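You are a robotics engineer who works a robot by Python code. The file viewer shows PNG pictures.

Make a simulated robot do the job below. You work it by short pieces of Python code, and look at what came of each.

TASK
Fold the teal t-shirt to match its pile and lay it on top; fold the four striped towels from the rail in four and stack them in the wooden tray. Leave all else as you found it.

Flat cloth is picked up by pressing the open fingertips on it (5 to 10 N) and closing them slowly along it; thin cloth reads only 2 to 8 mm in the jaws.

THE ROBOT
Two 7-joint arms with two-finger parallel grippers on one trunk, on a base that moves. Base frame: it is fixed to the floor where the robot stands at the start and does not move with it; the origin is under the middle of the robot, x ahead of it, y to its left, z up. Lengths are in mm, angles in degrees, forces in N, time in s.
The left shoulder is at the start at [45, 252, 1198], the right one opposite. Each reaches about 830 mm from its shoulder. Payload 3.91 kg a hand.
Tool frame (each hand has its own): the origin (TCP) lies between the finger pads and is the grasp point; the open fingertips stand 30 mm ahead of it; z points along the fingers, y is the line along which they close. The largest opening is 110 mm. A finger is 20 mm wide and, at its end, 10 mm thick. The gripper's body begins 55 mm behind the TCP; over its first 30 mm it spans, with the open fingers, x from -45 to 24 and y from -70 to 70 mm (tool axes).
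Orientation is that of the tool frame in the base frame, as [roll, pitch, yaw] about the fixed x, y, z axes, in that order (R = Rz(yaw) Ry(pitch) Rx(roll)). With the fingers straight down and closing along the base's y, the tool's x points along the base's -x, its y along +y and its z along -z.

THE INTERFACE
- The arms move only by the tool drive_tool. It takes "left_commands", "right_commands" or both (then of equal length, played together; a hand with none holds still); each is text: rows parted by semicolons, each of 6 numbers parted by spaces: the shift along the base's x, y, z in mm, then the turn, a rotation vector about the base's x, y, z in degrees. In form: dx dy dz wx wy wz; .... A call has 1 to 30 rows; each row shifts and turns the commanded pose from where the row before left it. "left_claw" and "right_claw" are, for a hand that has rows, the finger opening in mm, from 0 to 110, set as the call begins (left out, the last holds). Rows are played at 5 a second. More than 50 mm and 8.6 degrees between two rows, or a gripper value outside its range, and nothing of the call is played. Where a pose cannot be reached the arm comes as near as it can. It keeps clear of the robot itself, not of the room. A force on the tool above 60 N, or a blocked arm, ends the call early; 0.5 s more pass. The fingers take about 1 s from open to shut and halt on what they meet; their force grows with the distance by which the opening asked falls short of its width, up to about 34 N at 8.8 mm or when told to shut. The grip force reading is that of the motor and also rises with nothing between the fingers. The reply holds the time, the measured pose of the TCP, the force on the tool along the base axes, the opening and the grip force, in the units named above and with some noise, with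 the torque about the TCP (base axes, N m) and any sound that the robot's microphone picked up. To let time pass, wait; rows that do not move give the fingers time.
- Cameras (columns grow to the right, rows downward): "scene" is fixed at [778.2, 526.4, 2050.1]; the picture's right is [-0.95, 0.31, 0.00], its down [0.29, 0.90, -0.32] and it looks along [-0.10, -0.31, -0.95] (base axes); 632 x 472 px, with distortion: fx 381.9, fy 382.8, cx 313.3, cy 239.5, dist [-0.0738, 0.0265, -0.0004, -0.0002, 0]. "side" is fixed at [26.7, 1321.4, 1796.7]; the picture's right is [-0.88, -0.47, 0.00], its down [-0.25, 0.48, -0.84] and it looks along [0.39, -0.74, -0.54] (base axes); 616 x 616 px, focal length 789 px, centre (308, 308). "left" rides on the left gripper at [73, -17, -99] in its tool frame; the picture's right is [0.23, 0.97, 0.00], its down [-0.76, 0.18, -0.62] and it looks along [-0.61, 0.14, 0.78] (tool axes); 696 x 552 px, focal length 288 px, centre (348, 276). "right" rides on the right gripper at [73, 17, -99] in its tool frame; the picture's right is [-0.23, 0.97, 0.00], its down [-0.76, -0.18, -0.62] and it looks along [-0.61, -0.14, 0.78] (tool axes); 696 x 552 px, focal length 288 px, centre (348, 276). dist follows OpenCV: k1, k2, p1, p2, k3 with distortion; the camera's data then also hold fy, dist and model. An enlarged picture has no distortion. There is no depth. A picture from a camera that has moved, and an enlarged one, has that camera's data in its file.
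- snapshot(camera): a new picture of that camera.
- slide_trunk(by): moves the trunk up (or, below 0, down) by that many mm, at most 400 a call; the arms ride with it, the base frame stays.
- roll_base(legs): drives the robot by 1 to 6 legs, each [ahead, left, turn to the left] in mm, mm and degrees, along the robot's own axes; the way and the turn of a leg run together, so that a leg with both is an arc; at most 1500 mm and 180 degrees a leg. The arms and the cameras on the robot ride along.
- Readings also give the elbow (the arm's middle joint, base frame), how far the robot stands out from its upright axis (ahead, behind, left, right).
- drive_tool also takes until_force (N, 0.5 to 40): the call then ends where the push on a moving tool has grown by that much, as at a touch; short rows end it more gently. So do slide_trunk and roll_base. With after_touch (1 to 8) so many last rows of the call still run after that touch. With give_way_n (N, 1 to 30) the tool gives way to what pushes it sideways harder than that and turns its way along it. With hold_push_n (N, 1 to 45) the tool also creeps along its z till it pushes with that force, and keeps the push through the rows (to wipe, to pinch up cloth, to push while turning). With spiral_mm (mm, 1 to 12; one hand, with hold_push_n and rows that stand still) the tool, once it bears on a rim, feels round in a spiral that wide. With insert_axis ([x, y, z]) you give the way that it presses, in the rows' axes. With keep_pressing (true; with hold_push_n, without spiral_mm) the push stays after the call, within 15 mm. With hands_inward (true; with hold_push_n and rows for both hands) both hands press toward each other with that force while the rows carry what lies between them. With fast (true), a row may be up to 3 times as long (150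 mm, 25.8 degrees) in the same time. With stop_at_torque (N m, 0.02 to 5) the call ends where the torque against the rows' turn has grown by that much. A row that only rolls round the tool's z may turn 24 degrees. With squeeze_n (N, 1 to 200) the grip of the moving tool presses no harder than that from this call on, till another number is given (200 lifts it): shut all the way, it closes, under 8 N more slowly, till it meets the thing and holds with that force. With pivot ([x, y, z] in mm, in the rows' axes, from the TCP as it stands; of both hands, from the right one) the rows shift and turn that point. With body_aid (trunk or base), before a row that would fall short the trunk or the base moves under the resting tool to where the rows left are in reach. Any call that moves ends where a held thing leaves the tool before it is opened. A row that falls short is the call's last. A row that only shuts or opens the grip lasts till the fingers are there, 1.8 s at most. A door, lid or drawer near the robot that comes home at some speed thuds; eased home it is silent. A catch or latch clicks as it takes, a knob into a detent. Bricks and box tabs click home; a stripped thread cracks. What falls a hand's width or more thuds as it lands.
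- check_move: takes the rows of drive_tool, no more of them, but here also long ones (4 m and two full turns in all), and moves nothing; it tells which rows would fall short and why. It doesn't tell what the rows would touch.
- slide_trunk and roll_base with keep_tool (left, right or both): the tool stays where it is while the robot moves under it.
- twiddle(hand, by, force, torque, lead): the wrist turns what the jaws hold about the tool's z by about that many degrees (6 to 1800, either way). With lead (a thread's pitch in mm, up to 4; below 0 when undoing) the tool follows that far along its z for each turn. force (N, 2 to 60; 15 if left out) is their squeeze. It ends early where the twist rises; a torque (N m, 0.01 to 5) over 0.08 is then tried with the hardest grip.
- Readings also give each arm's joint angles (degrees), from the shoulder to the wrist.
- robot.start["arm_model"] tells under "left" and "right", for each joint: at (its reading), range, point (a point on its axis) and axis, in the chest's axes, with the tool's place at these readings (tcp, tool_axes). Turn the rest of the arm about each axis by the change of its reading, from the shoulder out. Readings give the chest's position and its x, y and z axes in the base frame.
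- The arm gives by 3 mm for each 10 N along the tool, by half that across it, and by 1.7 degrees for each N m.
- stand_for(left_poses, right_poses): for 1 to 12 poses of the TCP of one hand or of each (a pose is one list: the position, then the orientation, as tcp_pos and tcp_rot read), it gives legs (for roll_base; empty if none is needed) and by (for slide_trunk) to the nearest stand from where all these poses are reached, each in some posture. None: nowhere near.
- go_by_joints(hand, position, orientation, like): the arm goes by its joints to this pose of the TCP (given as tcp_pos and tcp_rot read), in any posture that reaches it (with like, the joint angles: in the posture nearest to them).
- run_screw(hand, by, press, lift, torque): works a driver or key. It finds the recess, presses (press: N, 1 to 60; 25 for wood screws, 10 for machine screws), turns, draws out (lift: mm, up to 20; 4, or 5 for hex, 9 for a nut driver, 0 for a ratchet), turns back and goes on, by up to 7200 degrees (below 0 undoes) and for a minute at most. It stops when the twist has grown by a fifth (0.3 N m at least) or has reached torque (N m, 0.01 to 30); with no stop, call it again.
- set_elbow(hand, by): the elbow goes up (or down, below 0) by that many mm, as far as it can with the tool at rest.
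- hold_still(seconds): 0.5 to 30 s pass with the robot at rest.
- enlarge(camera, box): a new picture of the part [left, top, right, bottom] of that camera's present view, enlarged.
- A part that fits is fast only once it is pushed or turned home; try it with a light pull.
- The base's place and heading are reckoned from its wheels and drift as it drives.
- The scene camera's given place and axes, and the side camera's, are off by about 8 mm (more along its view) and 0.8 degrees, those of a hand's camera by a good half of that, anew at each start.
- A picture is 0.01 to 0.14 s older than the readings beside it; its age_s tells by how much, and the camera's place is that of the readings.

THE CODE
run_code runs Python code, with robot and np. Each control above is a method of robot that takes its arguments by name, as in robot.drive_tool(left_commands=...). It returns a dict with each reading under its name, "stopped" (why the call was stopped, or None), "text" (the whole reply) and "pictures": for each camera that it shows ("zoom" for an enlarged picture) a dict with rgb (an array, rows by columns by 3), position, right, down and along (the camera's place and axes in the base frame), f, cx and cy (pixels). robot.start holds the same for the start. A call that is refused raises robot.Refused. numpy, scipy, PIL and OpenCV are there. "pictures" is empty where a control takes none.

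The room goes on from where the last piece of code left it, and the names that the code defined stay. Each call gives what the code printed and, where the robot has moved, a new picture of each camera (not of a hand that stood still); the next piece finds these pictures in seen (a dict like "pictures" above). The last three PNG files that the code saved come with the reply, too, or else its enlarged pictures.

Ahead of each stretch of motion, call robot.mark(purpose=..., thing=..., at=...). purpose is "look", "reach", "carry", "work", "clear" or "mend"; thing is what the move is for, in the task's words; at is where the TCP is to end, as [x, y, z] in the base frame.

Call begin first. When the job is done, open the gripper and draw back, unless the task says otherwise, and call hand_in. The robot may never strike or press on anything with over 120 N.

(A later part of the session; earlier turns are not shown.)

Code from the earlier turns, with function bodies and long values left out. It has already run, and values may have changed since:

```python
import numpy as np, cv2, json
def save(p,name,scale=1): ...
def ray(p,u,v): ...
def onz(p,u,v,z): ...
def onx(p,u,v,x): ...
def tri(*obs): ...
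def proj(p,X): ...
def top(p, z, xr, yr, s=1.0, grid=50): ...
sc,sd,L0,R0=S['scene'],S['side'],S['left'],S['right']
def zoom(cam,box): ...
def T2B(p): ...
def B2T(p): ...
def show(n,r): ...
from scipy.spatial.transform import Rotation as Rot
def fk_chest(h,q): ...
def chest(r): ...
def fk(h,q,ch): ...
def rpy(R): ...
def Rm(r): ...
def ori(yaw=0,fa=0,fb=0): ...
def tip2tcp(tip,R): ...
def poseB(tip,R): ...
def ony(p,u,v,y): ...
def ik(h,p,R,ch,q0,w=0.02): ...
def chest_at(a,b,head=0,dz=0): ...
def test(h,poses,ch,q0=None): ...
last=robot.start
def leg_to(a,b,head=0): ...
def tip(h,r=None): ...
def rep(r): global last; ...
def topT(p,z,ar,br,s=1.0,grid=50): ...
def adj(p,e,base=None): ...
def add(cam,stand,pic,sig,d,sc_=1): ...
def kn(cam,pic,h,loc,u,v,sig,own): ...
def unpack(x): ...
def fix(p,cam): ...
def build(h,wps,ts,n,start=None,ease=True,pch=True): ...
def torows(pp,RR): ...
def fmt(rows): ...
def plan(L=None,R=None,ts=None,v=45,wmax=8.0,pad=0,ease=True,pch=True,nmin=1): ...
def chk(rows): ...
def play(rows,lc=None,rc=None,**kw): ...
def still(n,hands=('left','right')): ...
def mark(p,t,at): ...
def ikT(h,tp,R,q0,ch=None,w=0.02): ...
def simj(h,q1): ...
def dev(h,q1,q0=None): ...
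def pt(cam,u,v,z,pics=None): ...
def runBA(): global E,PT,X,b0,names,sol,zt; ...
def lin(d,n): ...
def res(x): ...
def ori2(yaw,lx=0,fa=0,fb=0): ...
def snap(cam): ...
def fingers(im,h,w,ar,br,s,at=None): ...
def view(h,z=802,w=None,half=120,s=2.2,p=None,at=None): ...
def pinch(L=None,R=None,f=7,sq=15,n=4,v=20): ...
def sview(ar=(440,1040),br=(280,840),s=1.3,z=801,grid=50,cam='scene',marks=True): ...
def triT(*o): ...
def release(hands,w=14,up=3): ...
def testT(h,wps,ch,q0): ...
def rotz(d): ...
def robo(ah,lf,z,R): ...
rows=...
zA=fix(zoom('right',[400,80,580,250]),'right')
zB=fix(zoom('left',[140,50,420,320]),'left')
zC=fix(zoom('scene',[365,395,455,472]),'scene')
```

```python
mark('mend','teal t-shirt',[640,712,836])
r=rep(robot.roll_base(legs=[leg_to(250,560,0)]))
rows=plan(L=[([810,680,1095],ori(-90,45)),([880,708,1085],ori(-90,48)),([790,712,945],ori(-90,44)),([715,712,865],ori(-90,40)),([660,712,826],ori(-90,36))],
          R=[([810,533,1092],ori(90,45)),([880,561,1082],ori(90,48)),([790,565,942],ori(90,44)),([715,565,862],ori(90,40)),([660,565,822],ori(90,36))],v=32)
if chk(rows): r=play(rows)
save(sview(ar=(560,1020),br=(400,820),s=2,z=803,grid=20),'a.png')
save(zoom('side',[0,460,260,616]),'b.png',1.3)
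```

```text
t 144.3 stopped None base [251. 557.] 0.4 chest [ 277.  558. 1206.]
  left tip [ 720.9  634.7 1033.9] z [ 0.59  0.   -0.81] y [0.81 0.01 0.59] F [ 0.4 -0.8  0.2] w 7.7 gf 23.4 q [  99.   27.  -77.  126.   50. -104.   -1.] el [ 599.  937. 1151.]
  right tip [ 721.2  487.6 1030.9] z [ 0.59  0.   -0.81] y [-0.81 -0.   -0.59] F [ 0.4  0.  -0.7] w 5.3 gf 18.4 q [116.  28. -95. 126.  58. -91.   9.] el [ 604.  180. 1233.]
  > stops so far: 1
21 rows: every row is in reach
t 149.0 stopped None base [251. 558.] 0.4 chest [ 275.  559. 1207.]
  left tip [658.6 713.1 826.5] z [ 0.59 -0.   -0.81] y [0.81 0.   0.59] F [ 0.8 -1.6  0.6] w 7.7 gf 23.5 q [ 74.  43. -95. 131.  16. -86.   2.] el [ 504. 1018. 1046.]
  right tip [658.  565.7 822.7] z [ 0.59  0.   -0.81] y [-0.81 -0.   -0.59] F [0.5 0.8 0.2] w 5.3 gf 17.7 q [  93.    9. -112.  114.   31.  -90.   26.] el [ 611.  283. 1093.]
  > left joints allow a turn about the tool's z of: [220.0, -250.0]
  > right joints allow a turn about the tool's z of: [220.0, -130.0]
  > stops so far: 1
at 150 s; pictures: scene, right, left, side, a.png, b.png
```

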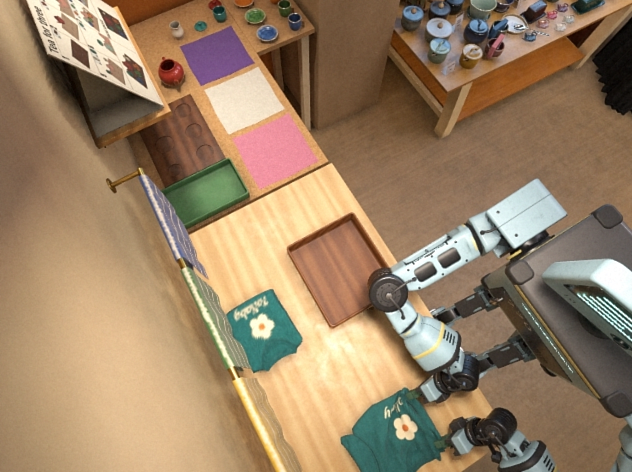

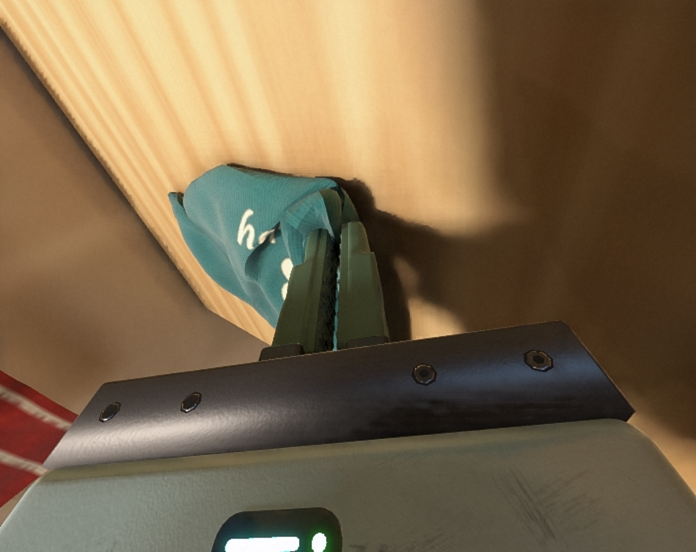

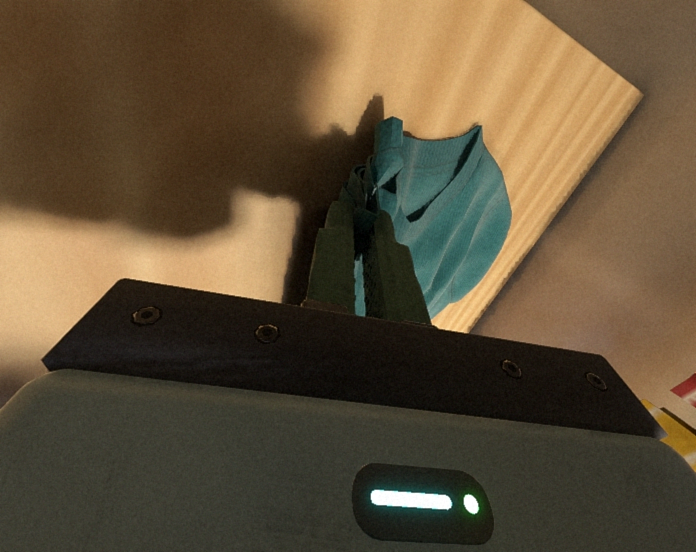

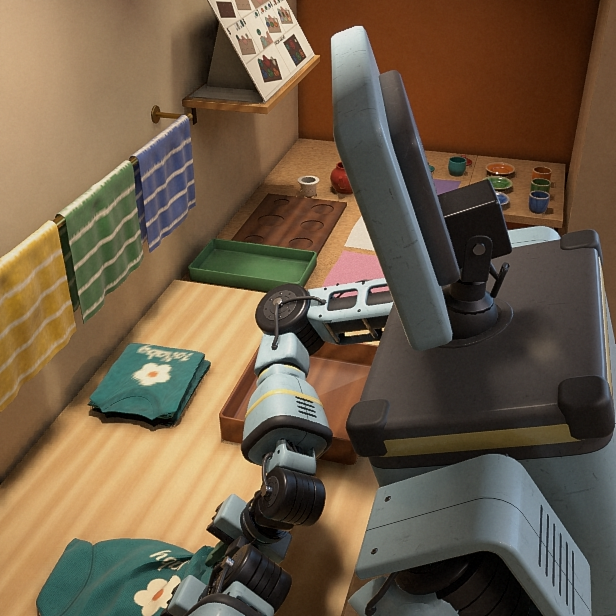

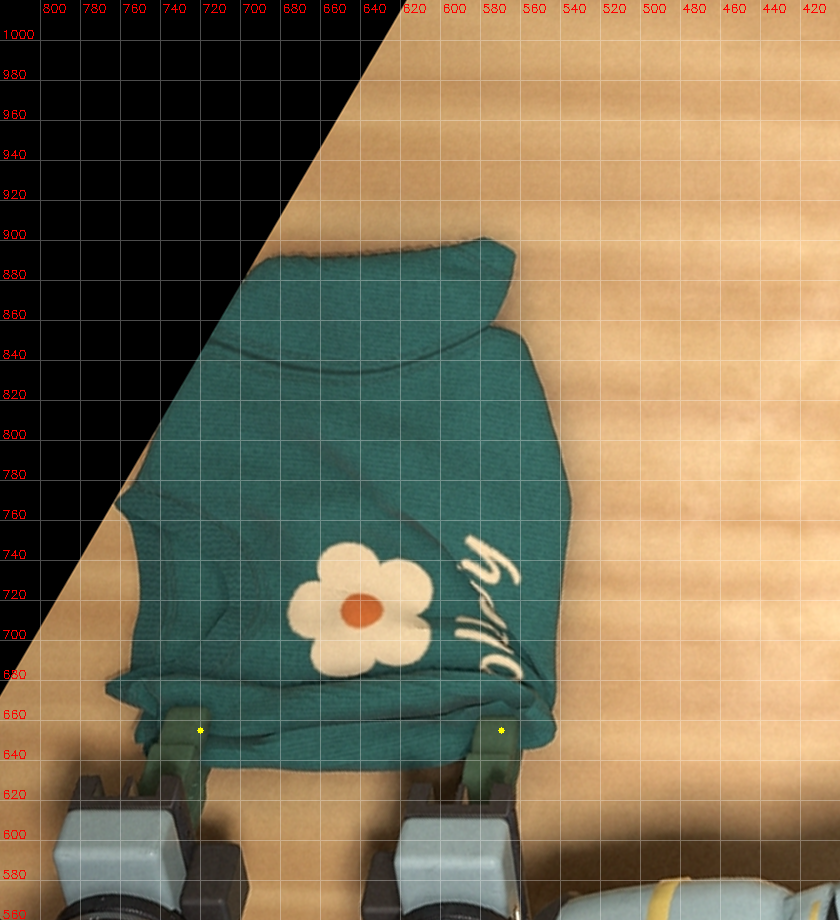

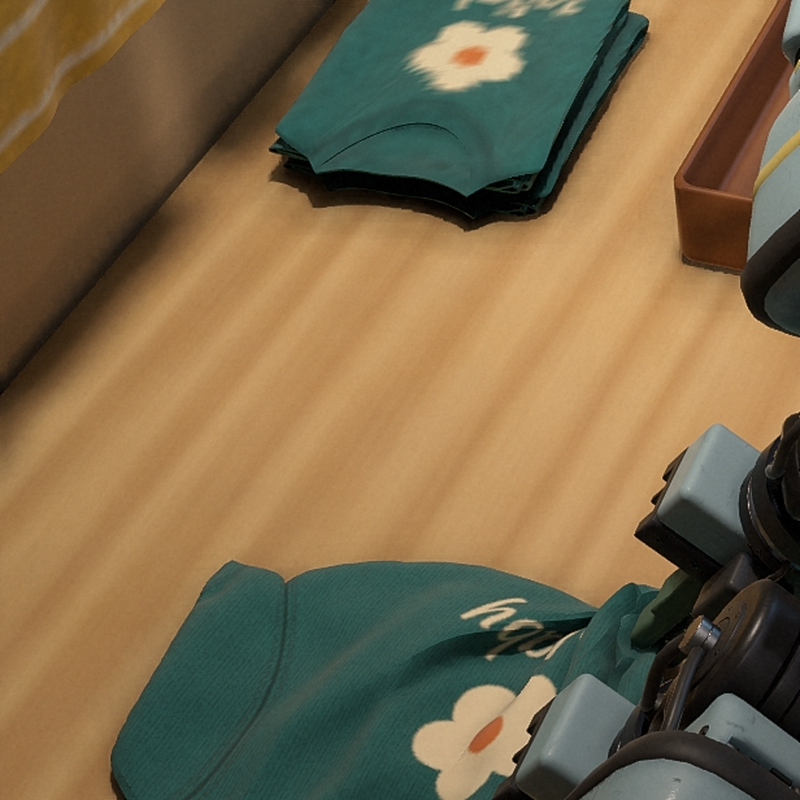

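```python
r=play(still(3),30,30)
rows=plan(L=[([645,713,822],ori(-90,20)),([600,713,820],ori(-90,10)),([585,715,850],ori(-85,8)),([600,735,900],ori(-70,8))],
          R=[([645,565,818],ori(90,20)),([600,565,816],ori(90,10)),([585,560,846],ori(85,8)),([600,500,900],ori(70,8))],v=25)
if chk(rows): r=play(rows)
save(sview(ar=(520,960),br=(400,820),s=2,z=803,grid=20),'a.png')
save(zoom('side',[0,460,300,616]),'b.png',1.3)
```

```text
t 153.8 stopped None base [251. 558.] 0.4 chest [ 275.  559. 1207.]
  left tip [658.9 713.2 826.6] z [ 0.59 -0.   -0.81] y [0.81 0.   0.59] F [ 0.5 -0.7  0.5] w 29.7 gf 0.0 q [ 74.  43. -94. 131.  16. -86.   2.] el [ 504. 1018. 1046.]
  right tip [658.2 565.6 822.7] z [ 0.59  0.   -0.81] y [-0.81 -0.   -0.59] F [0.2 0.3 0. ] w 30.1 gf 0.1 q [  93.    9. -112.  114.   31.  -90.   26.] el [ 611.  282. 1093.]
  > left joints allow a turn about the tool's z of: [220.0, -250.0]
  > right joints allow a turn about the tool's z of: [220.0, -130.0]
  > stops so far: 1
11 rows: every row is in reach
t 156.4 stopped None base [251. 558.] 0.4 chest [ 275.  559. 1206.]
  left tip [599.7 734.  900.7] z [ 0.14  0.   -0.99] y [0.93 0.34 0.13] F [0.8 0.4 0. ] w 29.7 gf 0.0 q [ 83.  47. -79. 135.  63. -96.  14.] el [ 515. 1037. 1094.]
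  right tip [600.2 499.9 900.4] z [ 0.14 -0.   -0.99] y [-0.93  0.34 -0.13] F [-0.3  0.2  0. ] w 30.1 gf 0.0 q [ 97.  25. -94. 126.  68. -91.  32.] el [ 601.  194. 1129.]
  > left joints allow a turn about the tool's z of: [190.0, -170.0]
  > right joints allow a turn about the tool's z of: [150.0, -210.0]
  > stops so far: 1
at 156 s; pictures: scene, right, left, side, a.png, b.png
```

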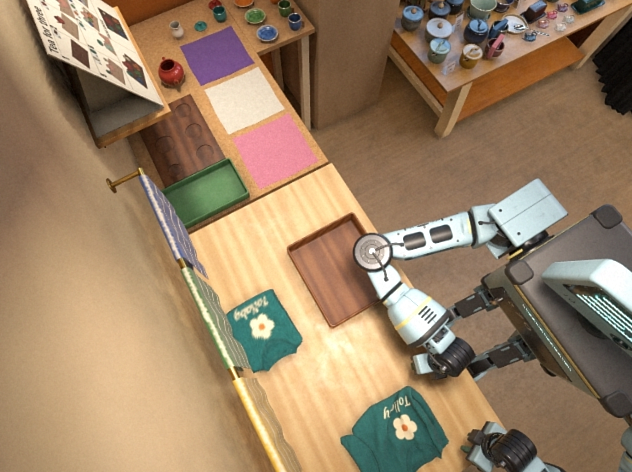

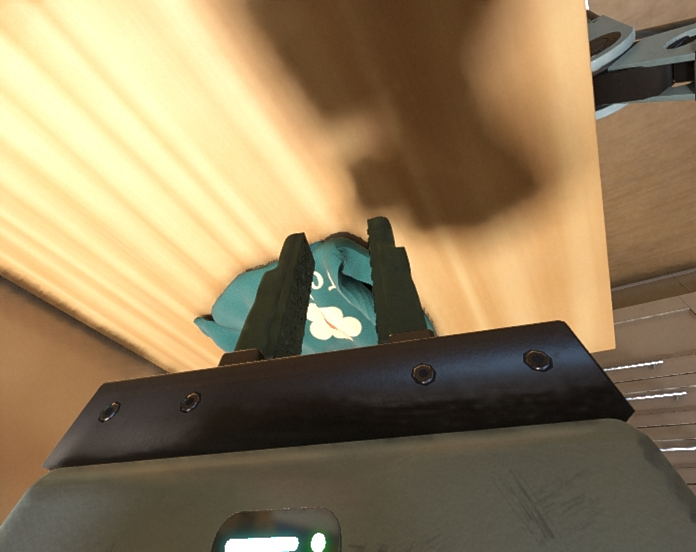

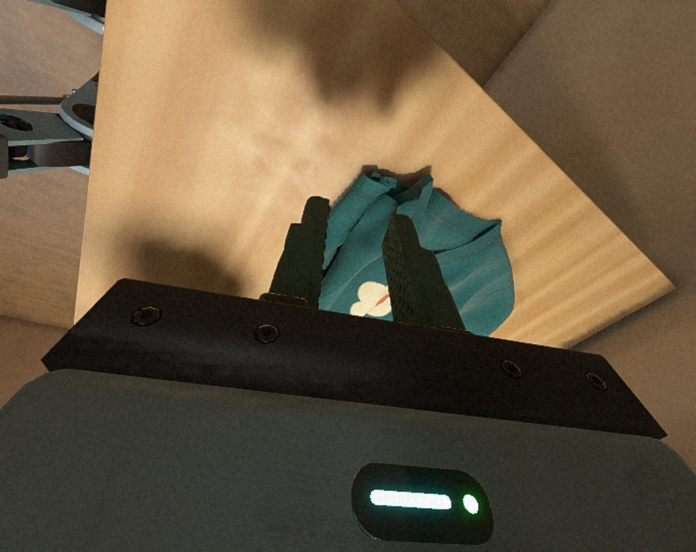

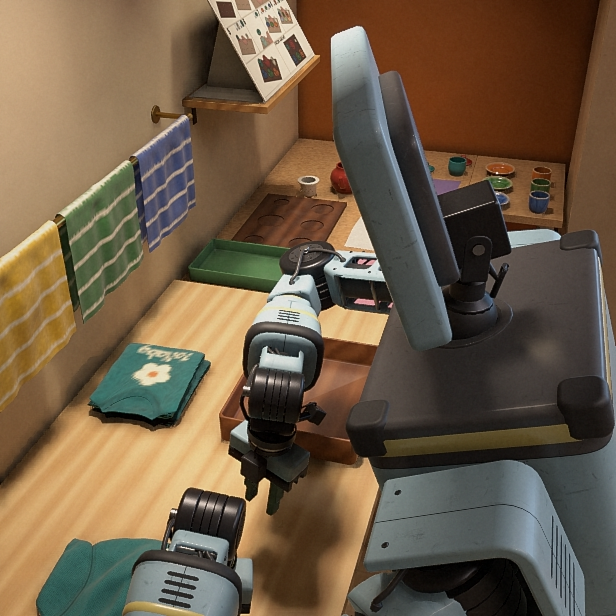

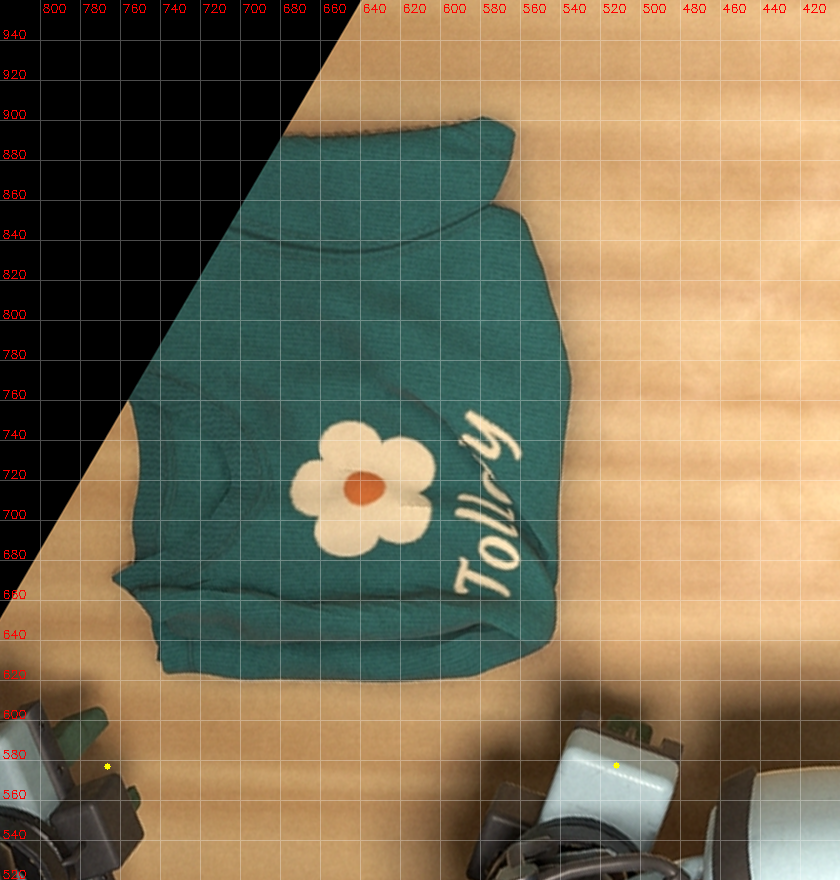

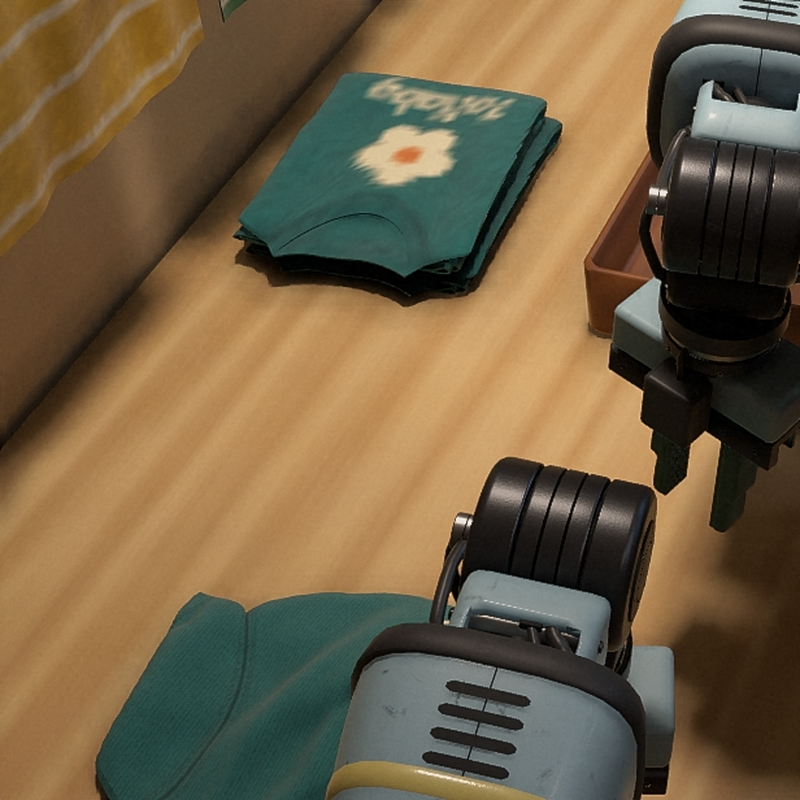

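```python
mark('mend','teal t-shirt',[808,730,836])
rows=plan(L=[([740,760,900],ori(-130,2)),([808,735,850],ori(-180,0))],R=[([625,620,895],ori(35,4)),([662,728,848],ori(0,2))],v=40)
if chk(rows):
    r=play(rows,28,28)
    save(np.hstack([view('left',z=812,half=80,s=3.3),view('right',z=812,half=80,s=3.3)]),'a.png')
    save(np.hstack([zoom('left',[200,40,520,310])['rgb'],zoom('right',[200,80,500,330])['rgb']]),'b.png')
```

```text
15 rows: every row is in reach
t 160.7 stopped None base [251. 558.] 0.4 chest [ 275.  559. 1206.]
  left tip [808.3 735.3 850.2] z [-0.   -0.01 -1.  ] y [ 0.   -1.    0.01] F [0.2 0.2 0.4] w 29.7 gf 0.1 q [  93.   29.  -85.   77.   76.  -83. -131.] el [ 585.  946. 1112.]
  right tip [661.7 728.3 847.7] z [ 0.03 -0.   -1.  ] y [-0.  1. -0.] F [-0.2  0.1  0.1] w 27.3 gf 0.2 q [ 87. -16. -86.  66.  64. -90.  82.] el [ 583.  429. 1080.]
  > left joints allow a turn about the tool's z of: [40.0, -310.0]
  > right joints allow a turn about the tool's z of: [90.0, -250.0]
  > stops so far: 1
at 161 s; pictures: scene, right, left, side, a.png, b.png
```

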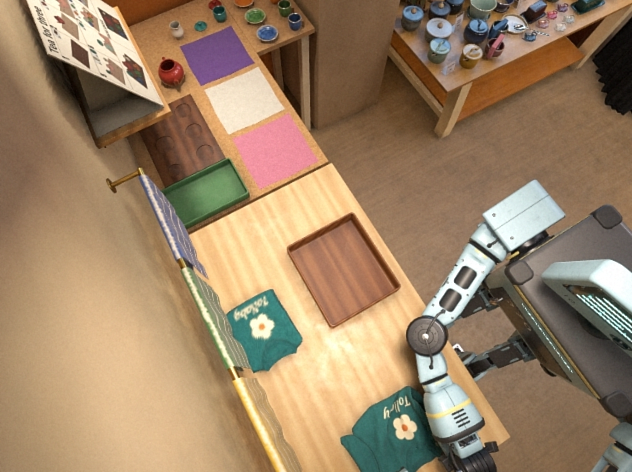

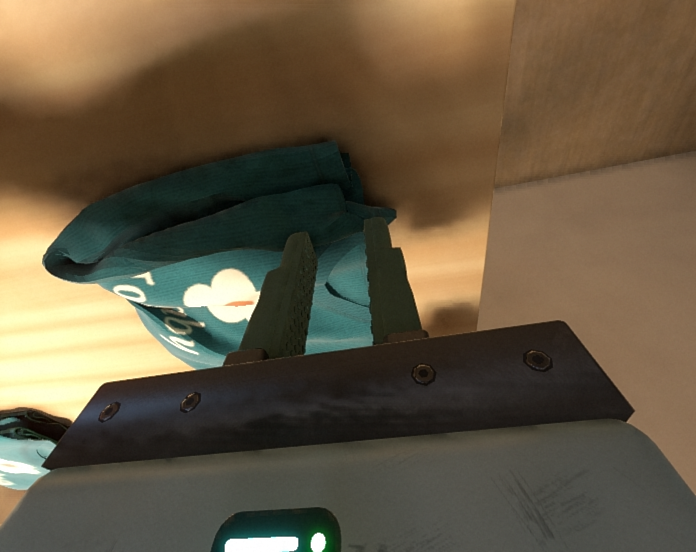

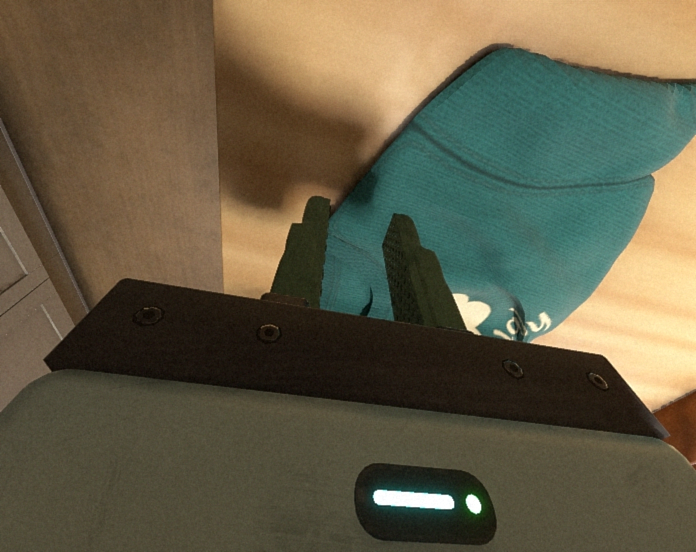

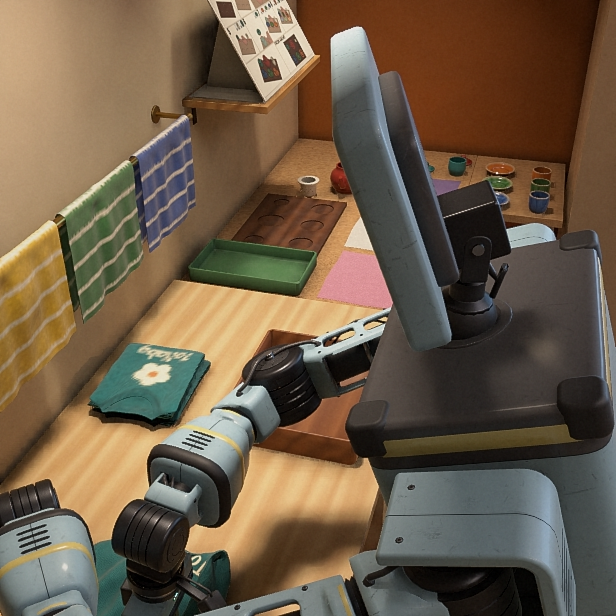

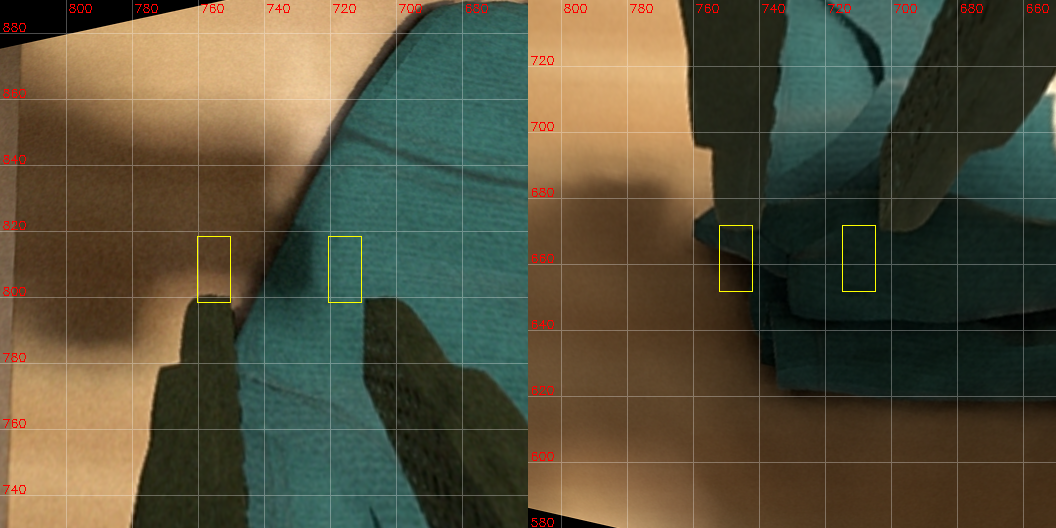

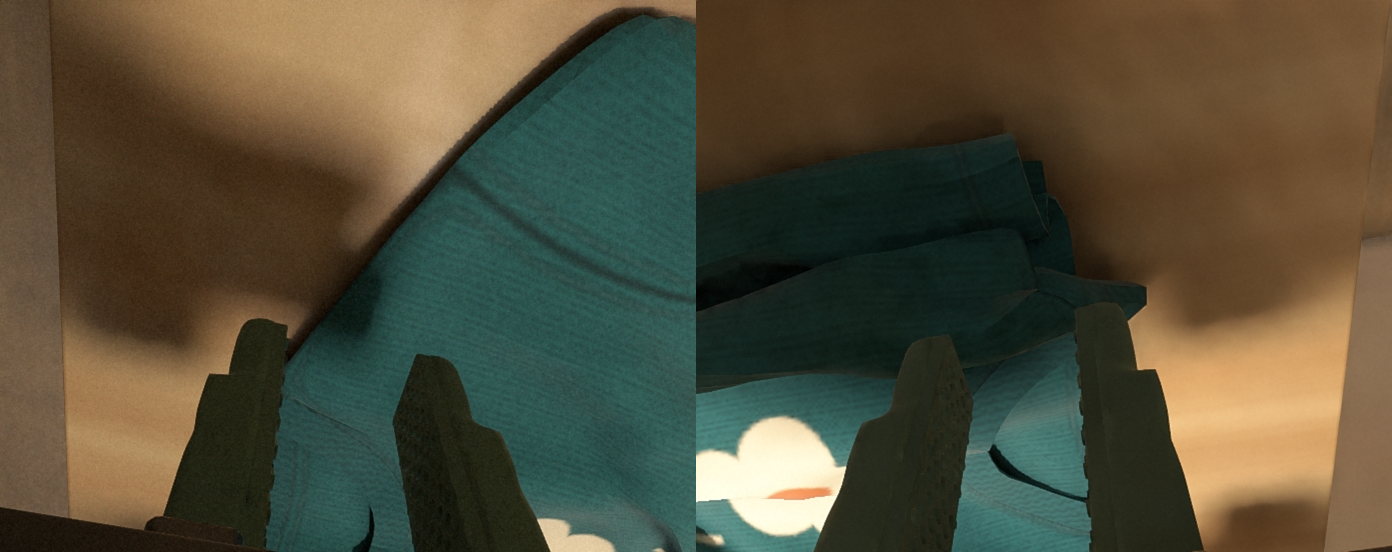

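```python
rows=plan(L=[([815,720,808],ori(-180,0,-3))],R=[([665,748,813],ori(0,2,0))],v=20)
if chk(rows):
    r=play(rows)
    r=play(still(4,('left',)),hold_push_n=7)
    r=play(still(3),0,0,squeeze_n=18)
    save(np.hstack([zoom('left',[240,100,480,300])['rgb'],zoom('right',[220,110,460,310])['rgb']]),'b.png')
```

```text
4 rows: right hand would fall short: row 3, 4 (row 3: the arm would meet the robot's body; short by 13.0 mm and 0.0 degrees; no clear posture reaches the last pose from here; it does with the base 71.0 mm ahead and 71.0 to the left; it does with the tool turned by [8.0, 12.0, 0.0] degrees about the base axes; with body_aid the robot looks for a place from which the rows are in reach)
at 161 s; pictures: scene, side
```

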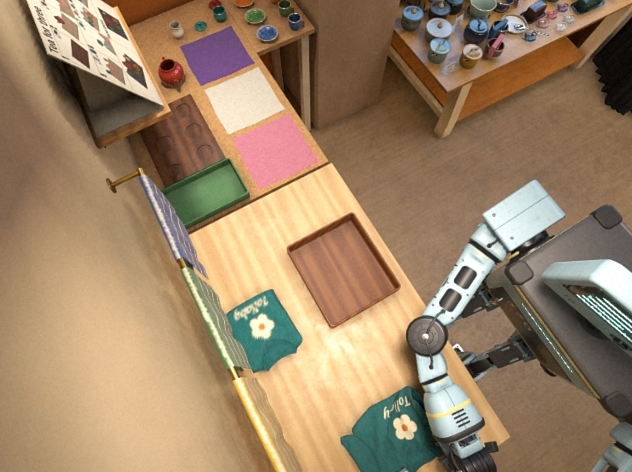

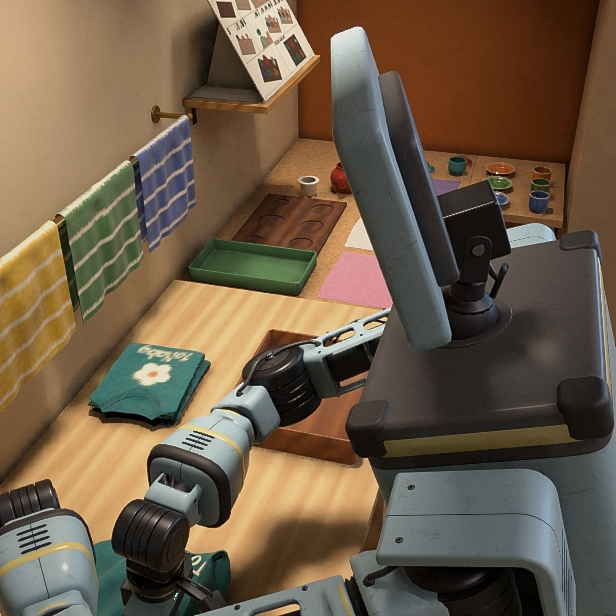

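```python
scF=fix(sc,'scene');uv=proj(scF,T2B([671,764,803]))
zz=fix(zoom('right',[340,170,420,240]),'right');save(zz,'a.png')
print(triT((scF,*uv),(fix(robot.snapshot(camera='right')['pictures']['right'],'right'),397,213)))
rows=plan(L=[([815,720,808],ori(-180,0,-3))],R=[([666,747,813],ori(0,0,9))],v=20)
chk(rows)
```

```text
(array([672. , 761.3, 810.1]), [0.5, 0.5])
4 rows: every row is in reach
at 161 s; pictures: scene, side, a.png
```

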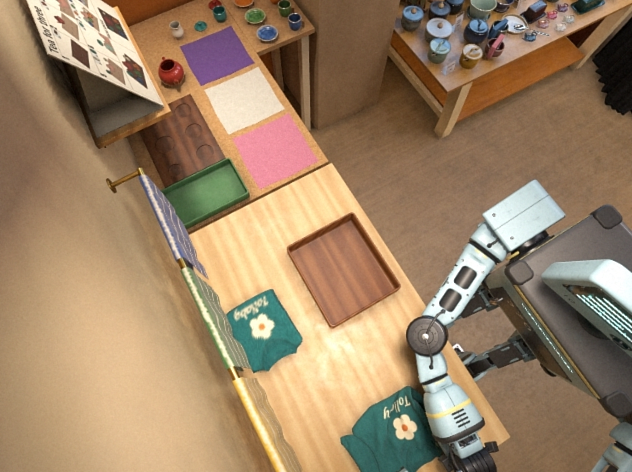

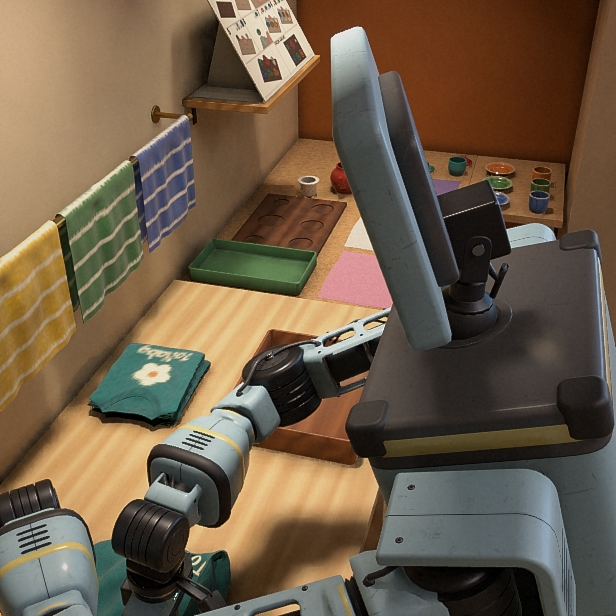

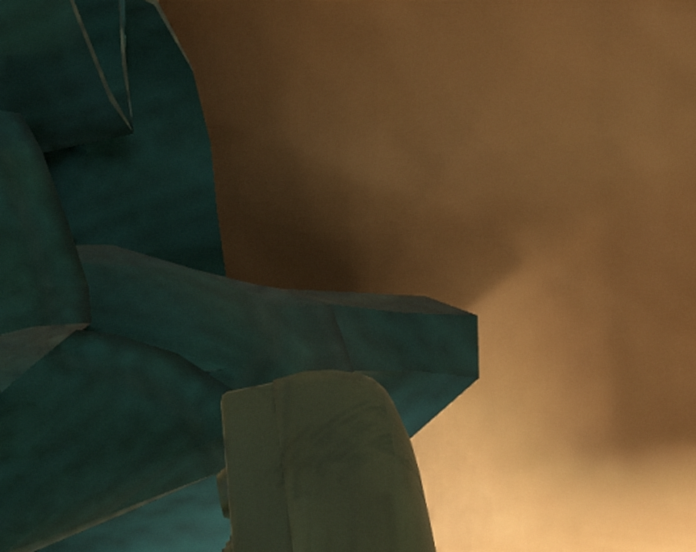

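```python
rows=plan(L=[([815,720,808],ori(-180,0,-3))],R=[([661,725,812],ori(0,1,1))],v=20)
if chk(rows):
    r=play(rows)
    r=play(still(4,('left',)),hold_push_n=7)
    r=play(still(3),0,0,squeeze_n=18)
    save(np.hstack([zoom('left',[240,100,480,300])['rgb'],zoom('right',[220,110,460,310])['rgb']]),'b.png')
```

```text
4 rows: every row is in reach
t 162.1 stopped None base [251. 558.] 0.4 chest [ 275.  559. 1207.]
  left tip [814.4 719.5 807.4] z [-0.   -0.05 -1.  ] y [-0.01 -1.    0.05] F [0.4 0.1 0.2] w 26.6 gf 0.0 q [  89.   25.  -87.   71.   76.  -77. -134.] el [ 587.  928. 1093.]
  right tip [661.3 725.4 812.2] z [ 0.02  0.02 -1.  ] y [-0.    1.    0.02] F [-0.1 -0.3  1. ] w 27.3 gf 0.1 q [ 83. -15. -88.  64.  62. -86.  80.] el [ 576.  425. 1062.]
  > left joints allow a turn about the tool's z of: [40.0, -310.0]
  > right joints allow a turn about the tool's z of: [90.0, -250.0]
  > stops so far: 1
t 163.2 stopped None base [251. 558.] 0.4 chest [ 275.  559. 1207.]
  left tip [815.  719.4 801.4] z [ 0.   -0.05 -1.  ] y [-0.01 -1.    0.05] F [-1.1  1.   6.7] w 26.6 gf 0.1 q [  89.   25.  -87.   70.   76.  -76. -135.] el [ 587.  926. 1090.]
  right tip [660.8 725.5 812.4] z [ 0.02  0.02 -1.  ] y [-0.    1.    0.02] F [-0.1 -0.4  0.9] w 27.3 gf 0.0 q [ 83. -15. -88.  64.  62. -86.  80.] el [ 576.  426. 1062.]
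  > left joints allow a turn about the tool's z of: [30.0, -310.0]
  > stops so far: 1
t 165.4 stopped None base [251. 558.] 0.4 chest [ 275.  559. 1207.]
  left tip [815.7 718.4 802.3] z [ 0.   -0.05 -1.  ] y [-0.01 -1.    0.05] F [-0.1 -0.7  7.2] w 4.8 gf 18.2 q [  89.   25.  -87.   70.   76.  -76. -135.] el [ 587.  925. 1090.]
  right tip [661.2 724.9 812.3] z [ 0.02  0.02 -1.  ] y [-0.    1.    0.02] F [-0.1  0.   0.9] w 2.2 gf 17.8 q [ 83. -15. -88.  64.  62. -86.  80.] el [ 576.  424. 1062.]
  > left joints allow a turn about the tool's z of: [30.0, -310.0]
  > right joints allow a turn about the tool's z of: [90.0, -250.0]
  > stops so far: 1
at 165 s; pictures: scene, right, left, side, b.png
```

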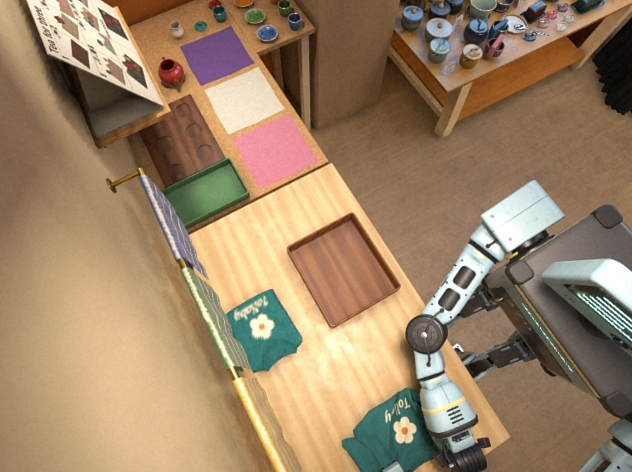

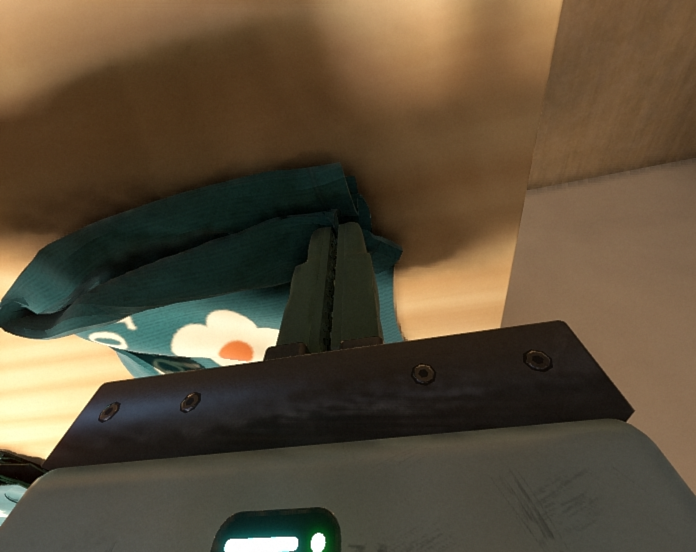

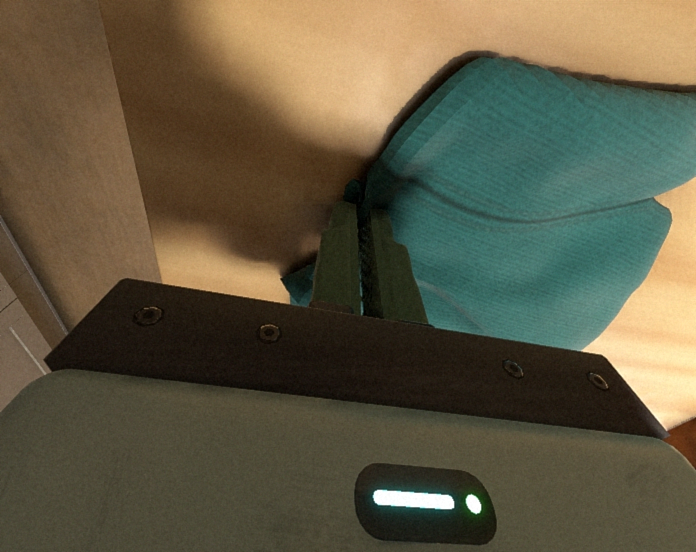

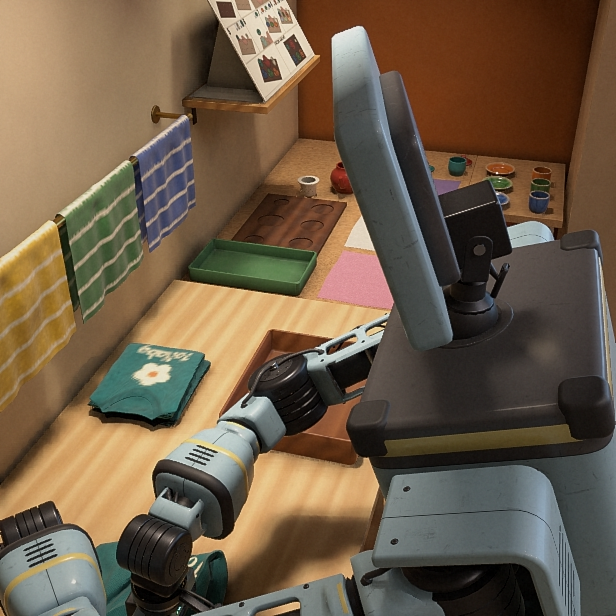

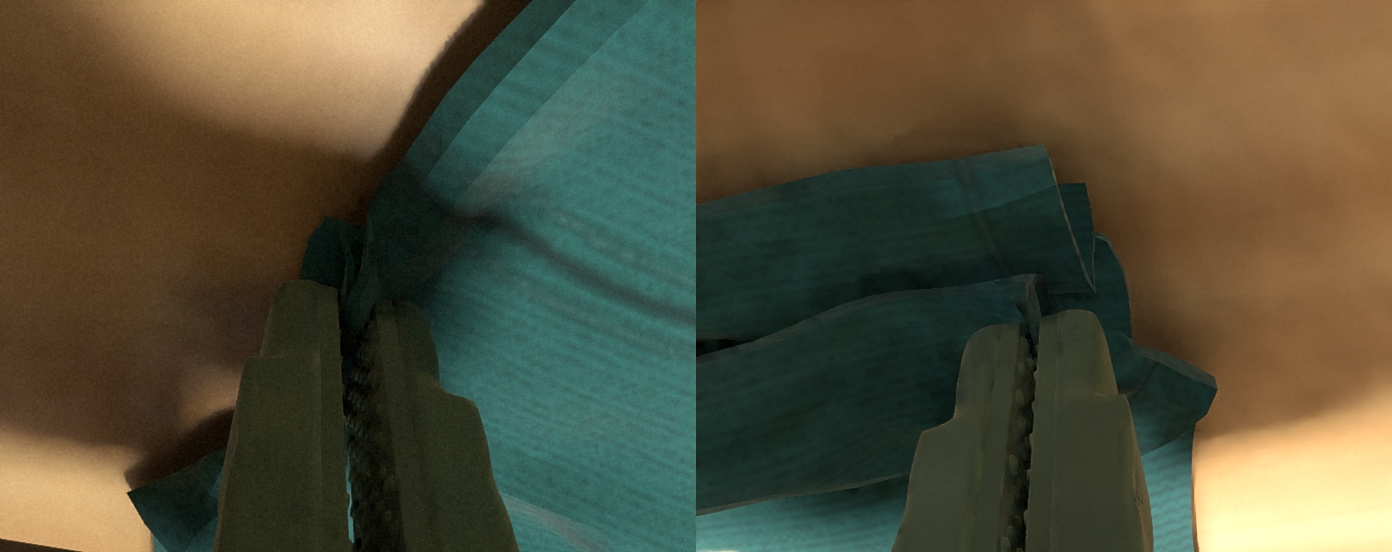

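```python
mark('mend','teal t-shirt',[815,340,850])
rows=plan(L=[([815,695,835],ori(-180,0,0)),([815,640,890],ori(-180,0,0))],R=[([657,700,840],ori(0,3,1)),([652,645,890],ori(0,6,0))],v=25)
if chk(rows): r=play(rows)
```

```text
6 rows: every row is in reach
t 167.1 stopped None base [251. 558.] 0.4 chest [ 275.  559. 1206.]
  left tip [813.7 641.2 886.4] z [ 0. -0. -1.] y [ 0.01 -1.    0.  ] F [ 0.   0.2 -0.2] w 4.8 gf 17.6 q [  96.   16.  -85.   71.   77.  -87. -125.] el [ 613.  874. 1126.]
  right tip [652.4 644.3 890.4] z [ 0.1  0.  -1. ] y [0. 1. 0.] F [ 0.1 -0.  -0.1] w 2.2 gf 17.7 q [ 89.   0. -84.  93.  64. -96.  91.] el [ 609.  337. 1087.]
  > left joints allow a turn about the tool's z of: [40.0, -310.0]
  > right joints allow a turn about the tool's z of: [90.0, -270.0]
  > stops so far: 1
at 167 s; pictures: scene, right, left, side
```

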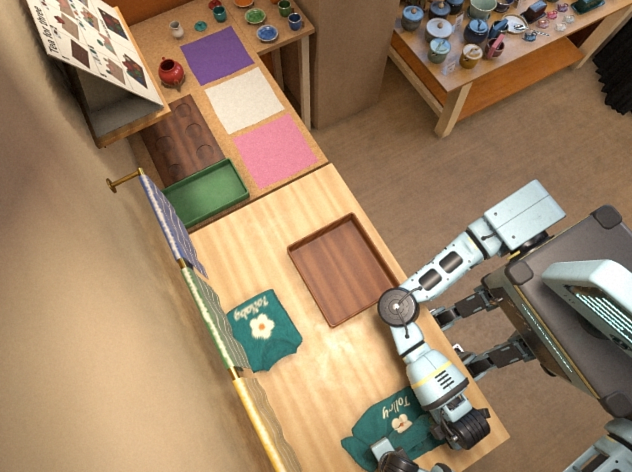

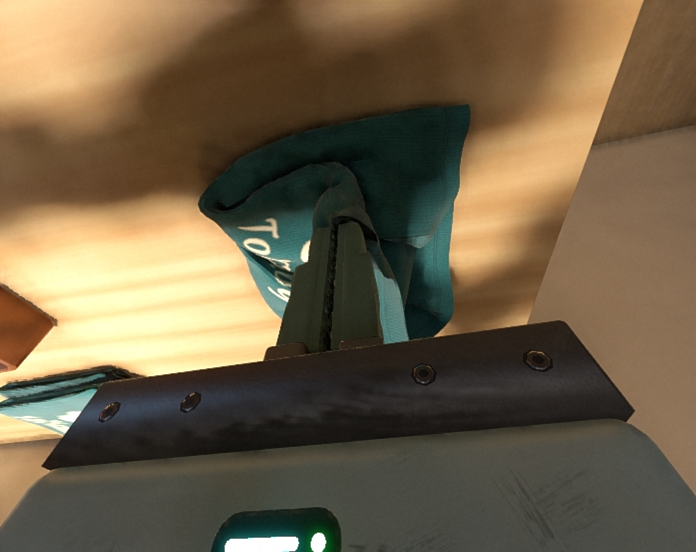

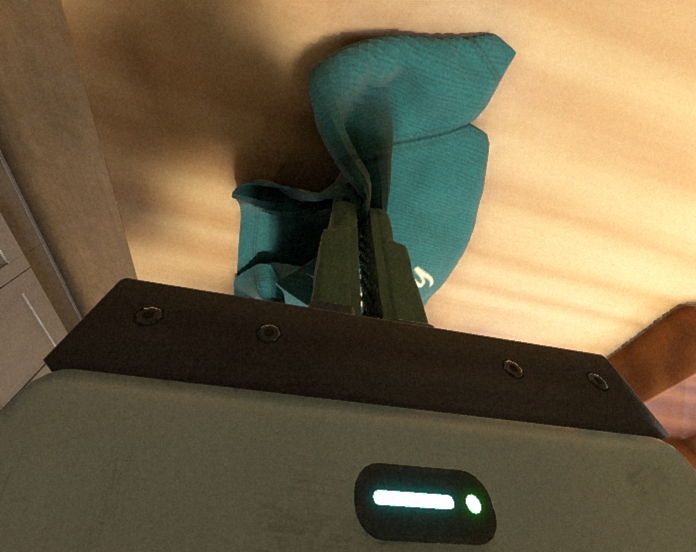

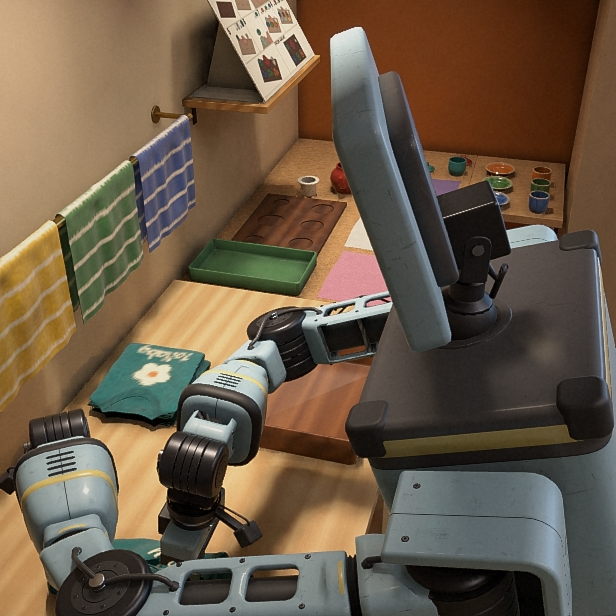

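```python
rows=plan(L=[([790,612,945],ori(-180,0,2))],R=[([627,616,945],ori(0,8,2))],v=25)
if chk(rows):
    r=play(rows)
    r=rep(robot.roll_base(legs=[leg_to(308,385,0)]))
    rows=plan(L=[([830,385,885],ori(-180,2,10)),([818,333,818],ori(-180,2,16))],R=[([665,385,885],ori(0,6,14)),([650,330,816],ori(0,5,25))],v=28)
    if chk(rows): r=play(rows)
save(sview(ar=(520,960),br=(260,820),s=1.8,z=803,grid=20),'a.png')
```

```text
4 rows: every row is in reach
t 168.8 stopped None base [251. 558.] 0.4 chest [ 275.  559. 1206.]
  left tip [790.  611.9 944.2] z [-0.    0.04 -1.  ] y [-0.   -1.   -0.04] F [ 0.3  0.4 -0.3] w 4.6 gf 17.6 q [ 102.   14.  -84.   76.   81.  -94. -118.] el [ 621.  861. 1158.]
  right tip [626.4 616.7 944. ] z [ 0.14  0.03 -0.99] y [-0.    1.    0.03] F [ 0.1  0.4 -0.1] w 2.2 gf 17.5 q [  94.    6.  -82.  107.   69. -100.   98.] el [ 619.  306. 1115.]
  > left joints allow a turn about the tool's z of: [50.0, -300.0]
  > right joints allow a turn about the tool's z of: [80.0, -270.0]
  > stops so far: 1
t 171.1 stopped None base [308. 380.] -0.1 chest [ 333.  384. 1206.]
  left tip [848.  433.  944.9] z [ 0.    0.04 -1.  ] y [-0.01 -1.   -0.04] F [ 0.1  0.4 -0.3] w 4.6 gf 17.7 q [ 102.   14.  -84.   77.   81.  -94. -118.] el [ 681.  683. 1158.]
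  right tip [685.1 439.3 944.4] z [ 0.14  0.03 -0.99] y [0.01 1.   0.03] F [-0.3  0.2 -0.2] w 2.2 gf 17.0 q [  94.    6.  -82.  107.   69. -100.   98.] el [ 676.  127. 1115.]
  > stops so far: 1
8 rows: every row is in reach
t 173.3 stopped None base [308. 380.] -0.1 chest [ 334.  383. 1206.]
  left tip [817.7 332.2 818. ] z [ 0.04  0.28 -0.96] y [ 0.   -0.96 -0.28] F [0.2 0.4 0.4] w 4.6 gf 17.0 q [  92.  -14.  -96.   49.   69.  -91. -115.] el [ 654.  527. 1101.]
  right tip [650.1 328.8 816.3] z [ 0.09  0.42 -0.9 ] y [-0.02  0.91  0.42] F [-0.2 -0.3 -0.5] w 2.2 gf 18.0 q [ 72.  41. -85. 125.  53. -64.  83.] el [ 568.  -66. 1035.]
  > left joints allow a turn about the tool's z of: [50.0, -300.0]
  > right joints allow a turn about the tool's z of: [140.0, -310.0]
  > stops so far: 1
at 173 s; pictures: scene, right, left, side, a.png
```

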